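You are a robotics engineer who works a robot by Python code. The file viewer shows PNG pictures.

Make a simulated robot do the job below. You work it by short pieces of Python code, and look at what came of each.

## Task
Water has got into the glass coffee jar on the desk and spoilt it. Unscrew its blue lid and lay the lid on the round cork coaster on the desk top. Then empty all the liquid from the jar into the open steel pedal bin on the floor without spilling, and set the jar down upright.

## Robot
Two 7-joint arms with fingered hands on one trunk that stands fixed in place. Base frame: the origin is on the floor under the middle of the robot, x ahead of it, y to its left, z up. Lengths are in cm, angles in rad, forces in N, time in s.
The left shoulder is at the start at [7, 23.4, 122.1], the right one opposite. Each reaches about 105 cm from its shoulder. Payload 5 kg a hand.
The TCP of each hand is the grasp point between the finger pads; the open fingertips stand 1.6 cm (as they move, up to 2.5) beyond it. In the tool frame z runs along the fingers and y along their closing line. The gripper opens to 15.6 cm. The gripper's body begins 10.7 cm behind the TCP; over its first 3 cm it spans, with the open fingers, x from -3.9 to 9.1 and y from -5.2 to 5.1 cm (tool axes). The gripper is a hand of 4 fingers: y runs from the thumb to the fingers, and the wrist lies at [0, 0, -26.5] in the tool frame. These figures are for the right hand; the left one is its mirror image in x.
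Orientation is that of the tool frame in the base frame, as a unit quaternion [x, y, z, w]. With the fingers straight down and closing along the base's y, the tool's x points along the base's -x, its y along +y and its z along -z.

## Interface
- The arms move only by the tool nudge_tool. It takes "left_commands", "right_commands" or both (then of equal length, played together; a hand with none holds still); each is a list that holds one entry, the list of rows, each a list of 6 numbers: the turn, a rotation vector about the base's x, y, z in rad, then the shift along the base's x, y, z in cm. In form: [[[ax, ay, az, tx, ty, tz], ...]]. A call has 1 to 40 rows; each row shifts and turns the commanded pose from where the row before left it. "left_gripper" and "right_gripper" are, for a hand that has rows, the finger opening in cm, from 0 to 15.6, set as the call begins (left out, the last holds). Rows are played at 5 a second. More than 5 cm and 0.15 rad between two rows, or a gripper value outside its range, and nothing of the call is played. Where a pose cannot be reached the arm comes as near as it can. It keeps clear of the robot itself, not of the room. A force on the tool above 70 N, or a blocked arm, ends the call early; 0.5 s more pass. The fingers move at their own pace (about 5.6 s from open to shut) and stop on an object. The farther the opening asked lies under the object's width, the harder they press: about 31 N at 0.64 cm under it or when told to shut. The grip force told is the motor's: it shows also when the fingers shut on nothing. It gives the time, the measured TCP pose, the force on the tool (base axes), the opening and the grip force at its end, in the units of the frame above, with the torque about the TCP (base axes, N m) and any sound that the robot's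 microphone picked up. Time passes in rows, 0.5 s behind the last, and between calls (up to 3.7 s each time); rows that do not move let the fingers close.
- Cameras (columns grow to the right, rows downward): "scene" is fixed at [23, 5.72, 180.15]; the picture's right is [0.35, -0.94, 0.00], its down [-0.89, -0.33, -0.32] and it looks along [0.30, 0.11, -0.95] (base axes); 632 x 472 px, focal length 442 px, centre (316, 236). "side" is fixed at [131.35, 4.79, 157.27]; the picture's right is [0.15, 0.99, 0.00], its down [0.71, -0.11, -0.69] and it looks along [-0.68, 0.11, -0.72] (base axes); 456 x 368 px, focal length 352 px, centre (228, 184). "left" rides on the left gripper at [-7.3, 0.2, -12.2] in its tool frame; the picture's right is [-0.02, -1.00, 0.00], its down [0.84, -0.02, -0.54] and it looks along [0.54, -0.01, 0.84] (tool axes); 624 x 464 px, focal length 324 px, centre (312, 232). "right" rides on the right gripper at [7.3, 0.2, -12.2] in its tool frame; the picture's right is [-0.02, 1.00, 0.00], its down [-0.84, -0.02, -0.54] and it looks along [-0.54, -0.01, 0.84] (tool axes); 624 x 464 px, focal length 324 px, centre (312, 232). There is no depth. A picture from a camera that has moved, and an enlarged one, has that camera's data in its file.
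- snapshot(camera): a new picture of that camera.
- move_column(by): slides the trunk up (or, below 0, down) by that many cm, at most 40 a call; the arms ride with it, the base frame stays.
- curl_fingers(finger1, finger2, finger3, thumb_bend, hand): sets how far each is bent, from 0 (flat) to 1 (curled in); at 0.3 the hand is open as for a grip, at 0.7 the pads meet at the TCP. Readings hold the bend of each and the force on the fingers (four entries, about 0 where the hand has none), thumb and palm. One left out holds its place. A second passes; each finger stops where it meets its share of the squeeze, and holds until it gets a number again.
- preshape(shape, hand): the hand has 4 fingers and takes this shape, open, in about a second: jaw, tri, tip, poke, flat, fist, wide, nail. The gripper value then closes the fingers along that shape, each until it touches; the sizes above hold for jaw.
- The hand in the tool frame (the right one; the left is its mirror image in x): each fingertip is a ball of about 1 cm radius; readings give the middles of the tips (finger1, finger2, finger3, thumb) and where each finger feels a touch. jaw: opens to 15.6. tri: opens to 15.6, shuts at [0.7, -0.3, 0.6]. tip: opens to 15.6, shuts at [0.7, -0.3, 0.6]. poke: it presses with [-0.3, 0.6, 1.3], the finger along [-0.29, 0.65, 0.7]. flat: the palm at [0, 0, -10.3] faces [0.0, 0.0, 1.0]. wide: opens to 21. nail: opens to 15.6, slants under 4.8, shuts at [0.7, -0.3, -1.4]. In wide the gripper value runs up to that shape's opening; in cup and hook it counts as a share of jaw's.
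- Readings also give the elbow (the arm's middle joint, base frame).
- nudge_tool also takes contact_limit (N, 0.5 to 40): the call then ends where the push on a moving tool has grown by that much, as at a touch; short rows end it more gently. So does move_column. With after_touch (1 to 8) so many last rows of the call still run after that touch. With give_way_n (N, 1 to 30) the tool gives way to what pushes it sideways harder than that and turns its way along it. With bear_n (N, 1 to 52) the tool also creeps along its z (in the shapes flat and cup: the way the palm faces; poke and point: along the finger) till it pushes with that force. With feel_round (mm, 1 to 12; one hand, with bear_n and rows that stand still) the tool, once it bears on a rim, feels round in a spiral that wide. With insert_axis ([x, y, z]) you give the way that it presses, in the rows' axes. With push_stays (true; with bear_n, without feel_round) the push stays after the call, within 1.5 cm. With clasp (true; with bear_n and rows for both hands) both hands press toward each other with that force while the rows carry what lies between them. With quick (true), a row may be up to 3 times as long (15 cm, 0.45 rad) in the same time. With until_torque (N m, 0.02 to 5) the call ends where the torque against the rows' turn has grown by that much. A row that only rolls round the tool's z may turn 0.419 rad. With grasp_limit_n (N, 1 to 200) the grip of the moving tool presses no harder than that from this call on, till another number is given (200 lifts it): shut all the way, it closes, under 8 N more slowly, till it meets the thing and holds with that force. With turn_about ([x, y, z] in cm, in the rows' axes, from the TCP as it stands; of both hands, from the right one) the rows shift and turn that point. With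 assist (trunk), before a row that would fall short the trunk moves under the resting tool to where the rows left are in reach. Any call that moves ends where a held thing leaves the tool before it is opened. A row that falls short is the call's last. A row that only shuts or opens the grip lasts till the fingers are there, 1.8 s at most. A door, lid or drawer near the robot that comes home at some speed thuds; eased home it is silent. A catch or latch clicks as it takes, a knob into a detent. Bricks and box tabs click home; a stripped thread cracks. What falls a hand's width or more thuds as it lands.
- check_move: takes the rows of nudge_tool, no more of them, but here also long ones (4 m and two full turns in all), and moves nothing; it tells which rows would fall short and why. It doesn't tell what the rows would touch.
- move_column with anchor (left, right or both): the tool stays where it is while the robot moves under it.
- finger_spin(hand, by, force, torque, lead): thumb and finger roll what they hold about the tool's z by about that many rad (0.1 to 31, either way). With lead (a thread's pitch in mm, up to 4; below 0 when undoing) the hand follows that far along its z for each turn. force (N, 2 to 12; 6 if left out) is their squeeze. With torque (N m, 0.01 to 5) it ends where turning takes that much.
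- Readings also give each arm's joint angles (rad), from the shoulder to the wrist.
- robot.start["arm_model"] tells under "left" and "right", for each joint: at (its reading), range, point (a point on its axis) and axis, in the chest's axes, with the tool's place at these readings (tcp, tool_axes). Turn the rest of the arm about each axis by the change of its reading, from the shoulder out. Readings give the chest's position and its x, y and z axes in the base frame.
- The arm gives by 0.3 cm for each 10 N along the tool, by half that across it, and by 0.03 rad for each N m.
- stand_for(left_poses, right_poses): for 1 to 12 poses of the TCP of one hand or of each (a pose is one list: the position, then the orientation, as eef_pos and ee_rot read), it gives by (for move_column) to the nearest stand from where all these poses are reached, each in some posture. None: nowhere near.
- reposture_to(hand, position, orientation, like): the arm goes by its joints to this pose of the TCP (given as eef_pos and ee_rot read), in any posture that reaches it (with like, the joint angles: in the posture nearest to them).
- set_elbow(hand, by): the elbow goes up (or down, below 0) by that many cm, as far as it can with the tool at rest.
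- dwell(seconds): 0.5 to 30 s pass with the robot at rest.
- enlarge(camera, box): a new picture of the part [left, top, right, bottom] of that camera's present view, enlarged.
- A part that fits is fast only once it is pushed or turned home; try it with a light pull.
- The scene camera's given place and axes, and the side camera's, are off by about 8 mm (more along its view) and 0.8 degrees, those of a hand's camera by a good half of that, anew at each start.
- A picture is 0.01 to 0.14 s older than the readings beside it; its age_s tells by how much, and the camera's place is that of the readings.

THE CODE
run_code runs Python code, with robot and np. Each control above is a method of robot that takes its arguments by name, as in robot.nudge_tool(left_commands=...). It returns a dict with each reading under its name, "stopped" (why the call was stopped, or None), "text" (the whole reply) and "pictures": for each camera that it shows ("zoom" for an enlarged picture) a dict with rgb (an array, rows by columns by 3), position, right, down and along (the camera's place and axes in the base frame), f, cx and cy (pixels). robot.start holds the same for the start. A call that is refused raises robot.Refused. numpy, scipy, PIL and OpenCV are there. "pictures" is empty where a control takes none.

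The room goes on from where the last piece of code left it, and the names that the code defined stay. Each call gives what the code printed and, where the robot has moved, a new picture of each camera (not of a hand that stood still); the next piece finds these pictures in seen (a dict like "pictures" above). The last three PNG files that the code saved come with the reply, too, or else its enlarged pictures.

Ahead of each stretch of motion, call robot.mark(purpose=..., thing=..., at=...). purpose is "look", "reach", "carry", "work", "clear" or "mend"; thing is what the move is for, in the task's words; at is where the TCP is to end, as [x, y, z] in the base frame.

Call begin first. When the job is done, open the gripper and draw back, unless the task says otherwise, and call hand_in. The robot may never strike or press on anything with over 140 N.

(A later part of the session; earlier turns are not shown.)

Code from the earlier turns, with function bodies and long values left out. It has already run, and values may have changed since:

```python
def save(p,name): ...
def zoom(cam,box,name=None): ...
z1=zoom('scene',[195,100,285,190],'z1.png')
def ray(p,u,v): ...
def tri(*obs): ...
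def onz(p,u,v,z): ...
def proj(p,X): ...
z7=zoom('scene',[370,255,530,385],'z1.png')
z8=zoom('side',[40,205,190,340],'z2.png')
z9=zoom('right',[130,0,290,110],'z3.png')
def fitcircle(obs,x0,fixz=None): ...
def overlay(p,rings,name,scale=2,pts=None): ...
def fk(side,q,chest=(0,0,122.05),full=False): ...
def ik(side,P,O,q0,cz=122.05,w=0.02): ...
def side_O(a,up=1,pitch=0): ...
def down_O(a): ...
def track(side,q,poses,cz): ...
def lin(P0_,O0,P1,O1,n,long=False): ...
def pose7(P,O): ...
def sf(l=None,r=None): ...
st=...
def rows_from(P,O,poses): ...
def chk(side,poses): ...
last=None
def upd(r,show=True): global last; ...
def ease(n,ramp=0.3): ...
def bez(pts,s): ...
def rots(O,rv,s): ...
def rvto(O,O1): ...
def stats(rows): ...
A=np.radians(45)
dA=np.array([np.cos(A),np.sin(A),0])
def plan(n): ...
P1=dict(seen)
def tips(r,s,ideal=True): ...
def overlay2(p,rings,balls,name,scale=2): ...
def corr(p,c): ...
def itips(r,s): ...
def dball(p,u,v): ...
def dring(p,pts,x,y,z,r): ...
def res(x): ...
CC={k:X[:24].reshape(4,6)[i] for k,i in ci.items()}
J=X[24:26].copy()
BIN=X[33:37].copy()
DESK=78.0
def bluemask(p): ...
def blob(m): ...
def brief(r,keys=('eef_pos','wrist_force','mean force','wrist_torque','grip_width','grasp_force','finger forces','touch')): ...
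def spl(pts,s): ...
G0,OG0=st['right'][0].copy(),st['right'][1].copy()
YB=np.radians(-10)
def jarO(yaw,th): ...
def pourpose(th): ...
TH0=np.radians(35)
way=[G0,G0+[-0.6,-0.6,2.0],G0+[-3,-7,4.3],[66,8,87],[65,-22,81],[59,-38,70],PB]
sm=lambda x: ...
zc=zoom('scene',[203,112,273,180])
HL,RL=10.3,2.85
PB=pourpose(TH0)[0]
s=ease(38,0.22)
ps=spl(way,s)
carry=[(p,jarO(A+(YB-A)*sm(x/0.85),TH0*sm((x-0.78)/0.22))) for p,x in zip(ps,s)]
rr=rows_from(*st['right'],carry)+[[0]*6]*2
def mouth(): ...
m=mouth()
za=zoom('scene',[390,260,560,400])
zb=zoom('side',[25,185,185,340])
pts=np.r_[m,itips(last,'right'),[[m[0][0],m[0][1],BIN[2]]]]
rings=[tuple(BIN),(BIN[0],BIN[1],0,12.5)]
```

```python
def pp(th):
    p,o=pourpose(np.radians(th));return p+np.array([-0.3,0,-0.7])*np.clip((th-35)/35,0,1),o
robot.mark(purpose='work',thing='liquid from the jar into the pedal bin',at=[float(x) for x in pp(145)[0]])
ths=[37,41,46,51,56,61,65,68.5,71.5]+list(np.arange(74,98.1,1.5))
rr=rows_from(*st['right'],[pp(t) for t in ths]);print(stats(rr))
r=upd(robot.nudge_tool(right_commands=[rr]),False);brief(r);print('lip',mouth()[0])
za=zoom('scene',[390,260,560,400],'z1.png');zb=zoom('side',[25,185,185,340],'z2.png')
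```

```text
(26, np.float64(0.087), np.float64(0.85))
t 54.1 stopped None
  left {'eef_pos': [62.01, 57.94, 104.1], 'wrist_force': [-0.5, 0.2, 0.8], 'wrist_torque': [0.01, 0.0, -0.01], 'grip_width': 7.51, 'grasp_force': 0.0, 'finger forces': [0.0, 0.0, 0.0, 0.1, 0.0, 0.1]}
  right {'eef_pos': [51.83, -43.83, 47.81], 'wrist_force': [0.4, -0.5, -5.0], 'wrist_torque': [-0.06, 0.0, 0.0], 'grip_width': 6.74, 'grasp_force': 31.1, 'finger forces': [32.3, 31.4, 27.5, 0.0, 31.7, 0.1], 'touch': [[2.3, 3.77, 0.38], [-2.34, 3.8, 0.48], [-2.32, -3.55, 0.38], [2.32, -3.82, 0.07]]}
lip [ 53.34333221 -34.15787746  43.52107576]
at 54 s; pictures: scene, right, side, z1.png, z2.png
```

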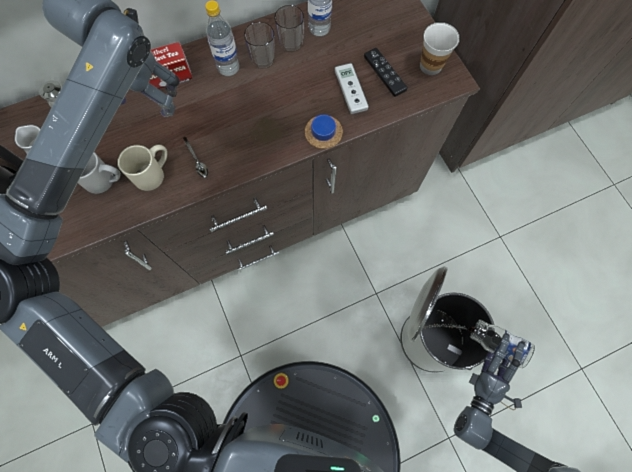

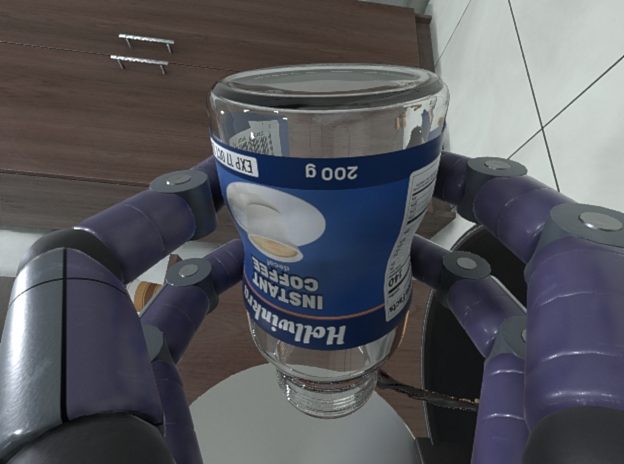

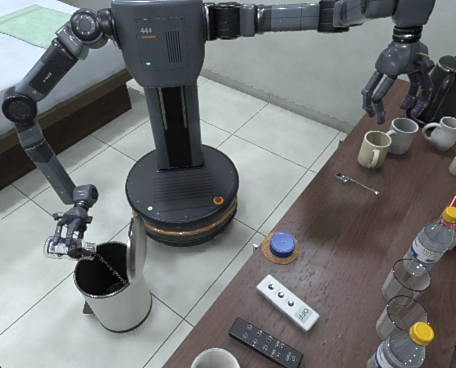

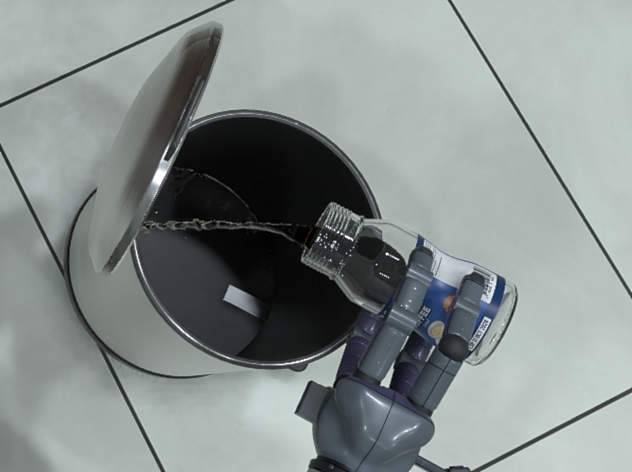

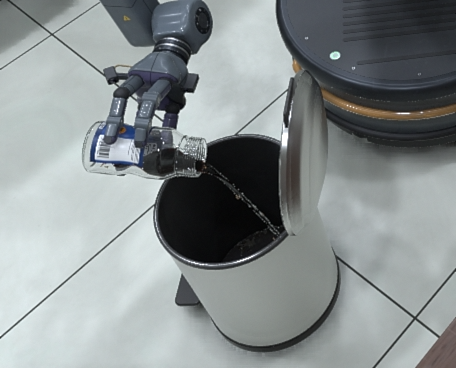

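```python
ths=[99.5,101.5,104,106.5,109,112,115,118,121.5,125,129,133,137,141,144.5,147,148]
rr=rows_from(*st['right'],[pp(t) for t in ths])+[[0]*6]*10;print(stats(rr))
r=upd(robot.nudge_tool(right_commands=[rr]),False);brief(r);print('lip',mouth()[0])
za=zoom('scene',[390,260,560,400],'z1.png');zb=zoom('side',[45,205,165,320],'z2.png');zc=zoom('right',[220,290,480,464],'z3.png')
```

```text
(27, np.float64(0.07), np.float64(0.86))
t 63.5 stopped None
  left {'eef_pos': [62.02, 57.95, 104.1], 'wrist_force': [-0.7, -0.1, -0.8], 'mean force': [-0.08, 0.01, 0.06], 'wrist_torque': [-0.01, 0.0, 0.01], 'grip_width': 7.51, 'grasp_force': 0.0, 'finger forces': [0.0, 0.0, 0.0, 0.0, 0.0, 0.1]}
  right {'eef_pos': [53.47, -35.23, 49.06], 'wrist_force': [-0.1, 0.6, -4.0], 'mean force': [0.09, 0.07, -3.67], 'wrist_torque': [-0.04, 0.01, 0.0], 'grip_width': 6.74, 'grasp_force': 31.0, 'finger forces': [32.0, 30.7, 28.0, 0.1, 32.2, 0.0], 'touch': [[2.29, 3.82, 0.38], [-2.25, 3.84, 0.42], [-2.3, -3.6, 0.4], [2.34, -3.76, 0.12]]}
lip [ 53.85222296 -32.18396526  38.82229626]
at 64 s; pictures: scene, right, side, z1.png, z2.png, z3.png
```

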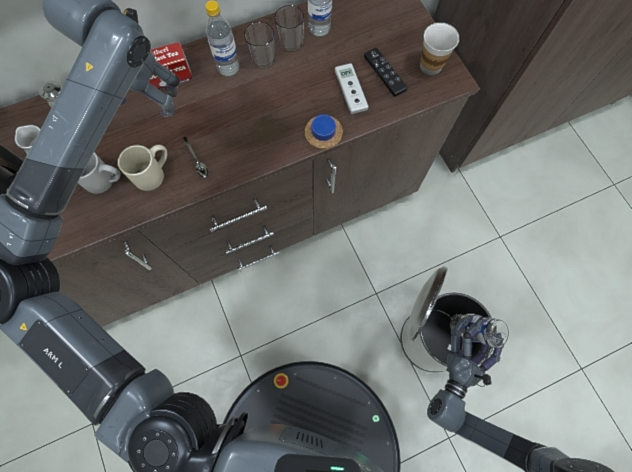

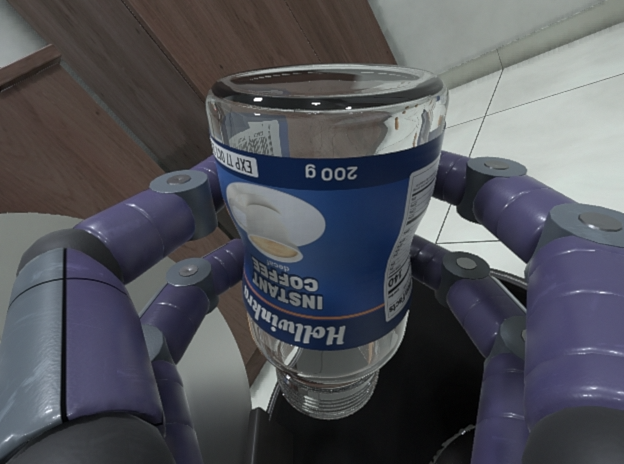

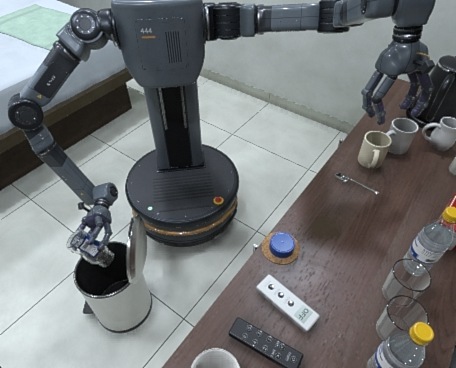

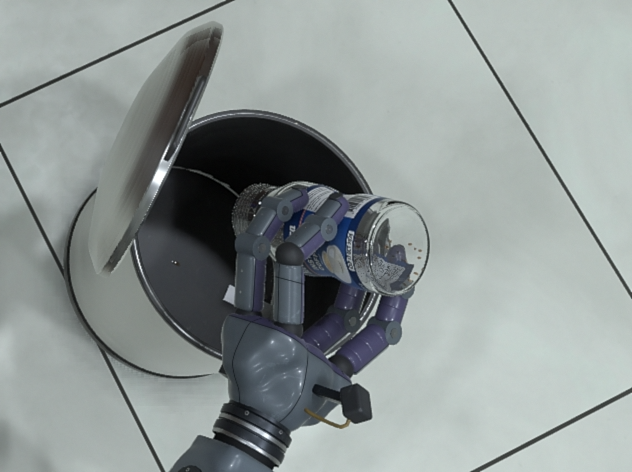

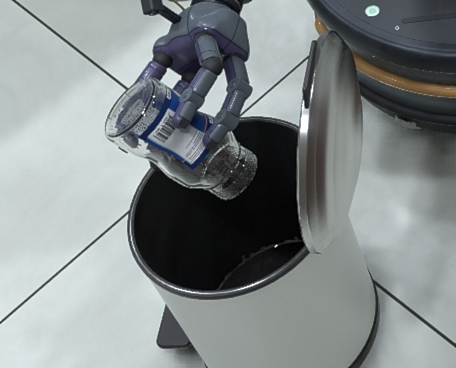

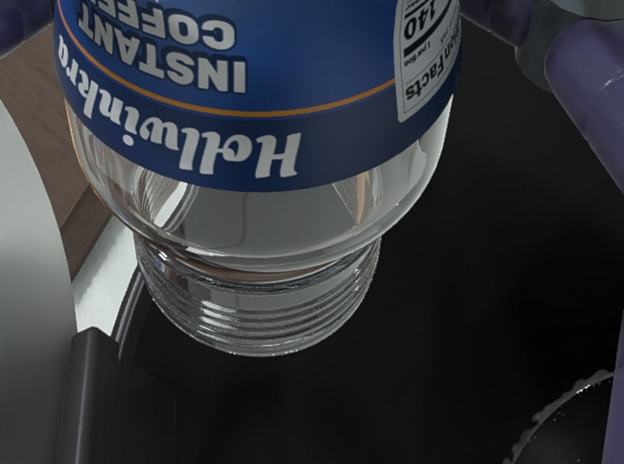

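```python
print('desk edge',[ (onz(corr(z1,CC['scene']),u,v,DESK)).round(1) for u,v in ((250,470),(440,390),(630,312))])
GS=G0+1.6*dA
robot.mark(purpose='carry',thing='glass coffee jar',at=[float(x) for x in GS])
P,O=st['right']
way2=[P,[53,-38.5,52],[54,-40.5,59],[58.5,-37.5,71],[65,-22,81.5],[66,8,87.5],[64.5,34,89],GS+[-0.8,-1.5,3.3],GS+[0,0,1.2]]
v=np.r_[0.3,0.6,np.full(8,0.9),np.linspace(1.2,4.5,8),np.full(15,4.6),4.4,3.9,3.2,2.4,1.6,0.9,0.35]
s=np.cumsum(v)/v.sum();ps=spl(way2,s)
w=np.r_[0.04,0.09,0.13,np.full(14,0.143),0.12,0.09,0.06,0.035,0.016];th=np.radians(148)*(1-np.r_[np.cumsum(w)/w.sum(),np.ones(len(v)-len(w))])
back=[(p,jarO(YB+(A-YB)*sm((x-0.17)/0.8),t)) for p,x,t in zip(ps,s,th)]
rr=rows_from(P,O,back);print(stats(rr))
# clearance of hand and jar to the bin's raised lid
lidpts=np.array([[55.8+r_*np.cos(a),-18.8,48.3+r_*np.sin(a)] for r_ in (0,4,8,11,13) for a in np.linspace(0,6.28,30)])
loc=np.array([[x,y,z] for x,ys,zs in ((-10.3,(-3,3),(-3,3)),(6.2,(-4,4),(-4,4)),(3.6,(-8.8,8.8),(-8,-3)),(-3.6,(-8.8,8.8),(-8,-3)),(9.5,(-2,2),(-16,-11)),(6,(-6,6),(-30,-24))) for y in ys for z in zs])
cl=min(np.linalg.norm((p+loc@o.T)[:,None]-lidpts[None],axis=2).min() for p,o in back);print('clearance',cl)
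print([(int(np.degrees(t)),(p-HL*o[:,0]+RL*o[:,1]).round(0).tolist()) for (p,o),t in zip(back[:16:2],th[:16:2])])
c=robot.check_move(right_commands=[rr]);print(c['text'])
if cl>5 and c['text'].startswith('every row is in reach'):
    r=upd(robot.nudge_tool(right_commands=[rr]),False);brief(r);print(r['right_ee_rot'])
```

```text
desk edge [array([57.8, 43.1, 78. ]), array([65. , 36.2, 78. ]), array([72.3, 29.1, 78. ])]
(40, np.float64(0.143), np.float64(4.5))
clearance 6.217456492634387
[(145, [54.0, -32.0, 39.0]), (133, [54.0, -31.0, 41.0]), (116, [54.0, -30.0, 44.0]), (100, [55.0, -29.0, 48.0]), (83, [55.0, -29.0, 53.0]), (67, [55.0, -30.0, 58.0]), (51, [56.0, -31.0, 64.0]), (34, [57.0, -32.0, 72.0])]
every row is in reach
right fingertips at the last pose, as now bent (base frame): [[64.4, 47.5, 83.2], [64.5, 47.4, 87.6], [70.4, 41.3, 87.6], [70.5, 41.3, 83.2]]
t 72.7 stopped None
  left {'eef_pos': [62.01, 57.97, 104.05], 'wrist_force': [0.0, 0.3, -0.4], 'wrist_torque': [-0.01, 0.0, -0.02], 'grip_width': 7.51, 'grasp_force': 0.1, 'finger forces': [0.0, 0.1, 0.0, 0.0, 0.0, 0.0]}
  right {'eef_pos': [67.17, 43.93, 85.4], 'wrist_force': [0.3, -0.7, -2.9], 'wrist_torque': [-0.01, 0.0, -0.01], 'grip_width': 6.74, 'grasp_force': 31.2, 'finger forces': [31.4, 30.6, 28.9, 0.0, 32.5, 0.1], 'touch': [[2.26, 3.82, 0.36], [-2.29, 3.7, 0.42], [-2.32, -3.76, 0.4], [2.39, -3.84, 0.09]]}
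[-0.274, 0.652, 0.267, 0.655]
at 73 s; pictures: scene, right, side
```

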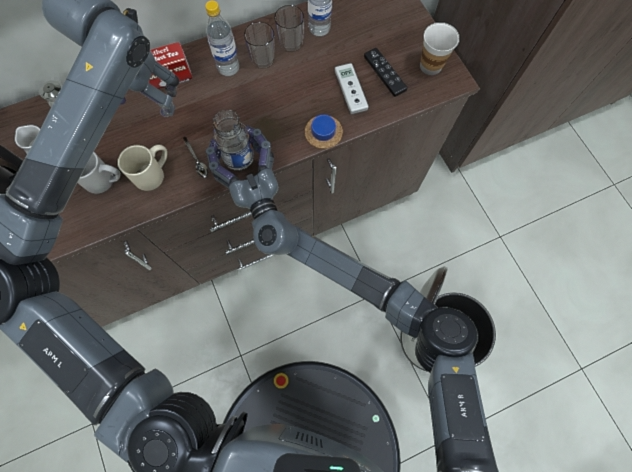

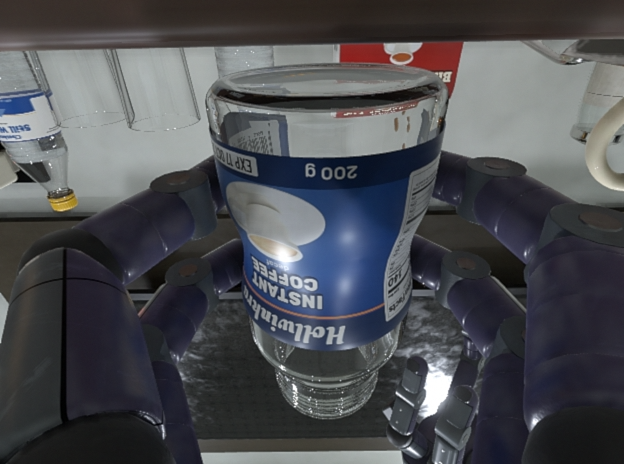

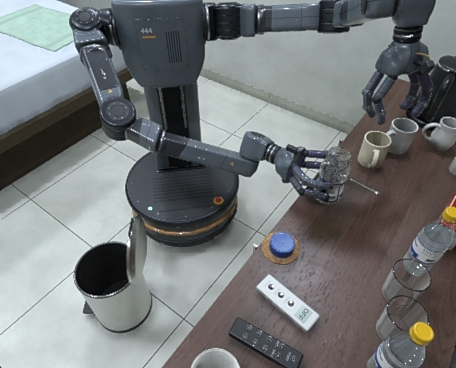

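```python
za=zoom('right',[190,40,470,200],'z1.png');zb=zoom('side',[300,140,372,212],'z2.png');zc=zoom('left',[400,30,624,200],'z3.png')
```

```text
at 73 s; pictures: z1.png, z2.png, z3.png
```

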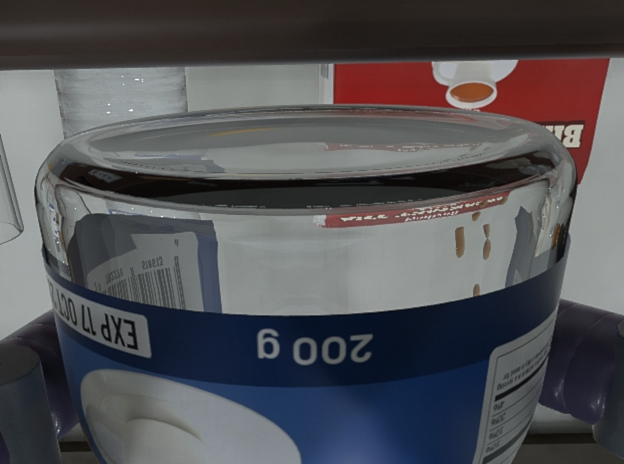

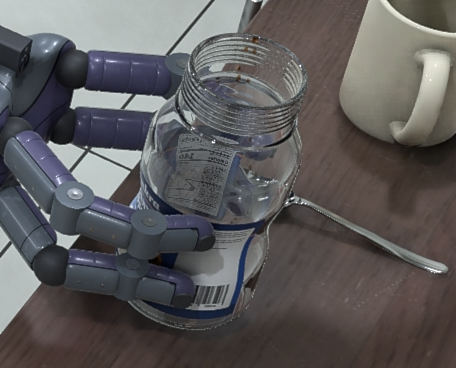

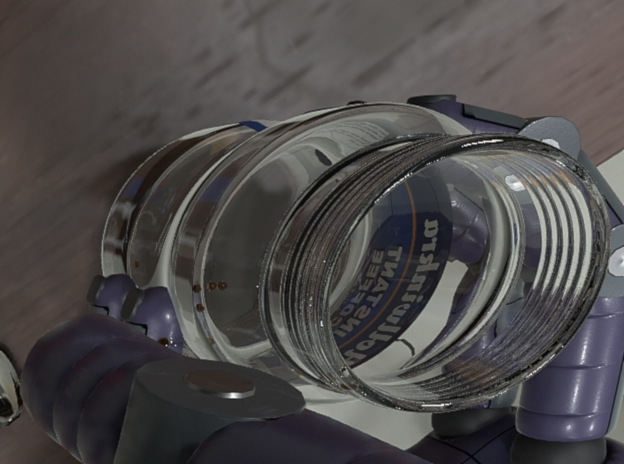

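```python
P,O=st['right'];rv=rvto(O,OG0)/2
rr=[[*map(float,rv),0,0,-0.35]]*2+[[0,0,0,0,0,-0.15]]*6
r=upd(robot.nudge_tool(right_commands=[rr],contact_limit=3.5),False);brief(r)
if st['right'][0][2]<84.4 and r['right_wrist_force'][2]>-2.0:
    P=st['right'][0];EB=P-19*dA+[0,-2,4]
    robot.mark(purpose='clear',thing='glass coffee jar',at=[float(x) for x in EB])
    r=upd(robot.nudge_tool(right_commands=[[[0]*6]],right_gripper=11.0),False);brief(r)
    if r['right_grip_width']>10.3 and max(r['right_finger forces'])<0.6:
        P,O=st['right'];s=ease(10,0.4)
        rr=rows_from(P,O,[(p,O) for p in bez([P,P-12*dA,EB],s)]);print(stats(rr))
        r=upd(robot.nudge_tool(right_commands=[rr],right_gripper=13.0),False);brief(r)
za=zoom('scene',[170,85,370,205],'z1.png');zb=zoom('side',[245,135,385,280],'z2.png');zc=zoom('side',[40,205,190,345],'z3.png')
```

```text
t 75.0 stopped stopped in row 8 (right hand): the force on the tool changed by as much as was asked; the commanded pose now lies on the row's line, as far along as the tool got
  left {'eef_pos': [61.99, 57.96, 104.06], 'wrist_force': [0.1, -0.5, 0.7], 'wrist_torque': [0.01, -0.02, 0.03], 'grip_width': 7.51, 'grasp_force': 0.1, 'finger forces': [0.0, 0.1, 0.0, 0.0, 0.0, 0.1]}
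  right {'eef_pos': [67.2, 43.97, 84.16], 'wrist_force': [0.3, -0.7, -1.6], 'wrist_torque': [-0.02, -0.03, -0.02], 'grip_width': 6.74, 'grasp_force': 31.0, 'finger forces': [31.3, 30.5, 28.6, 0.0, 32.7, 0.0], 'touch': [[2.34, 3.77, 0.36], [-2.31, 3.73, 0.34], [-2.31, -3.67, 0.39], [2.28, -3.85, 0.06]]}
t 76.5 stopped None
  left {'eef_pos': [61.98, 57.94, 104.08], 'wrist_force': [0.0, 0.2, -0.1], 'mean force': [0.03, 0.13, -0.14], 'wrist_torque': [-0.03, 0.0, 0.01], 'grip_width': 7.51, 'grasp_force': 0.1, 'finger forces': [0.0, 0.1, 0.1, 0.0, 0.1, 0.0]}
  right {'eef_pos': [67.06, 44.02, 84.21], 'wrist_force': [-0.3, 0.0, -0.1], 'mean force': [-0.08, -0.02, -0.73], 'wrist_torque': [0.01, 0.01, -0.02], 'grip_width': 10.64, 'grasp_force': 0.0, 'finger forces': [0.0, 0.0, 0.0, 0.1, 0.1, 0.0]}
(10, np.float64(0.0), np.float64(2.94))
t 79.0 stopped None
  left {'eef_pos': [61.98, 57.94, 104.08], 'wrist_force': [-0.8, -0.2, 0.8], 'wrist_torque': [-0.04, -0.01, -0.03], 'grip_width': 7.51, 'grasp_force': 0.0, 'finger forces': [0.0, 0.0, 0.1, 0.0, 0.0, 0.1]}
  right {'eef_pos': [53.97, 28.55, 88.11], 'wrist_force': [-0.8, 0.1, -0.2], 'wrist_torque': [0.0, 0.0, 0.01], 'grip_width': 12.85, 'grasp_force': 0.0, 'finger forces': [0.0, 0.0, 0.1, 0.1, 0.0, 0.0]}
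at 79 s; pictures: scene, right, side, z1.png, z2.png, z3.png
```

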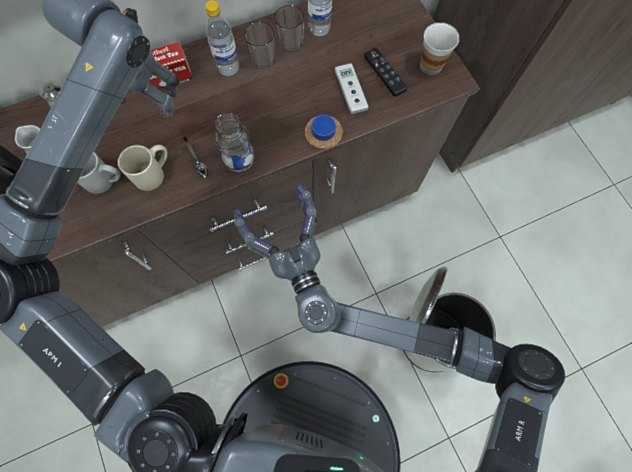

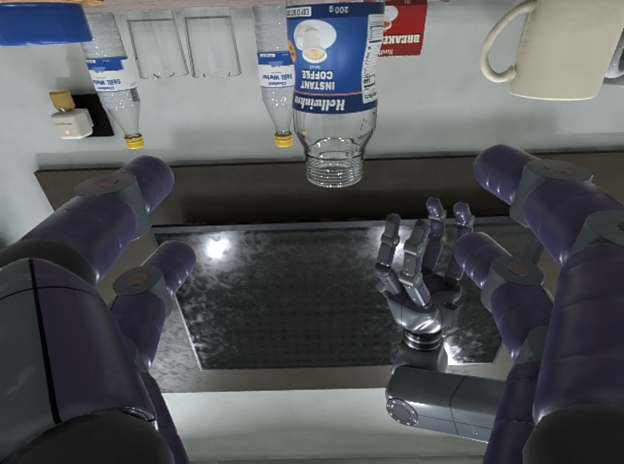

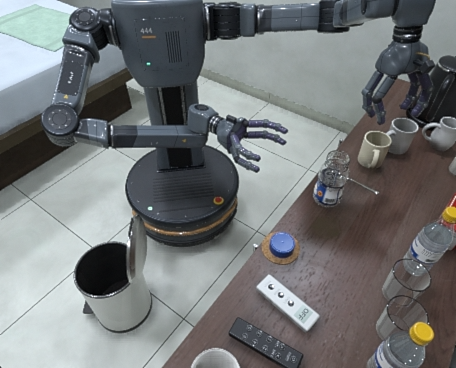

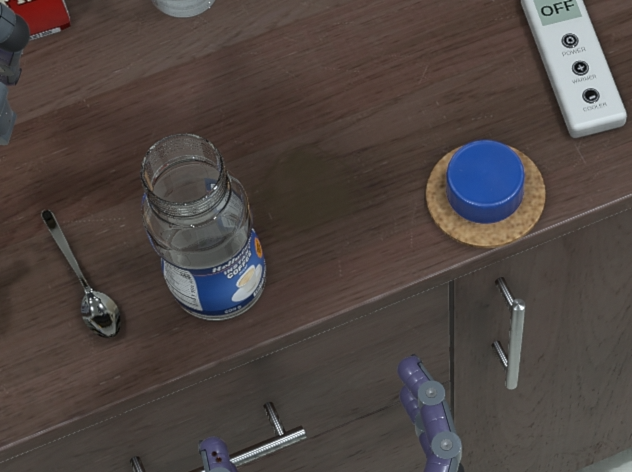

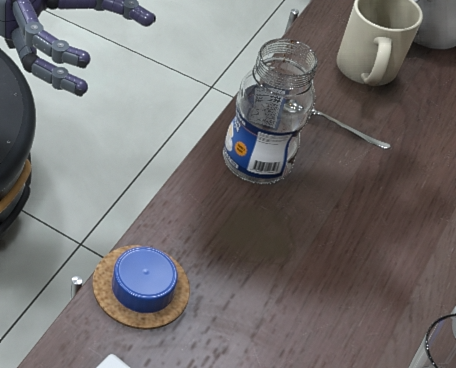

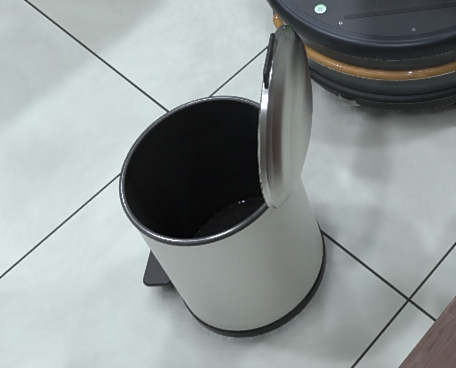

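Request:
hand_in()

```text
Handed in.
```

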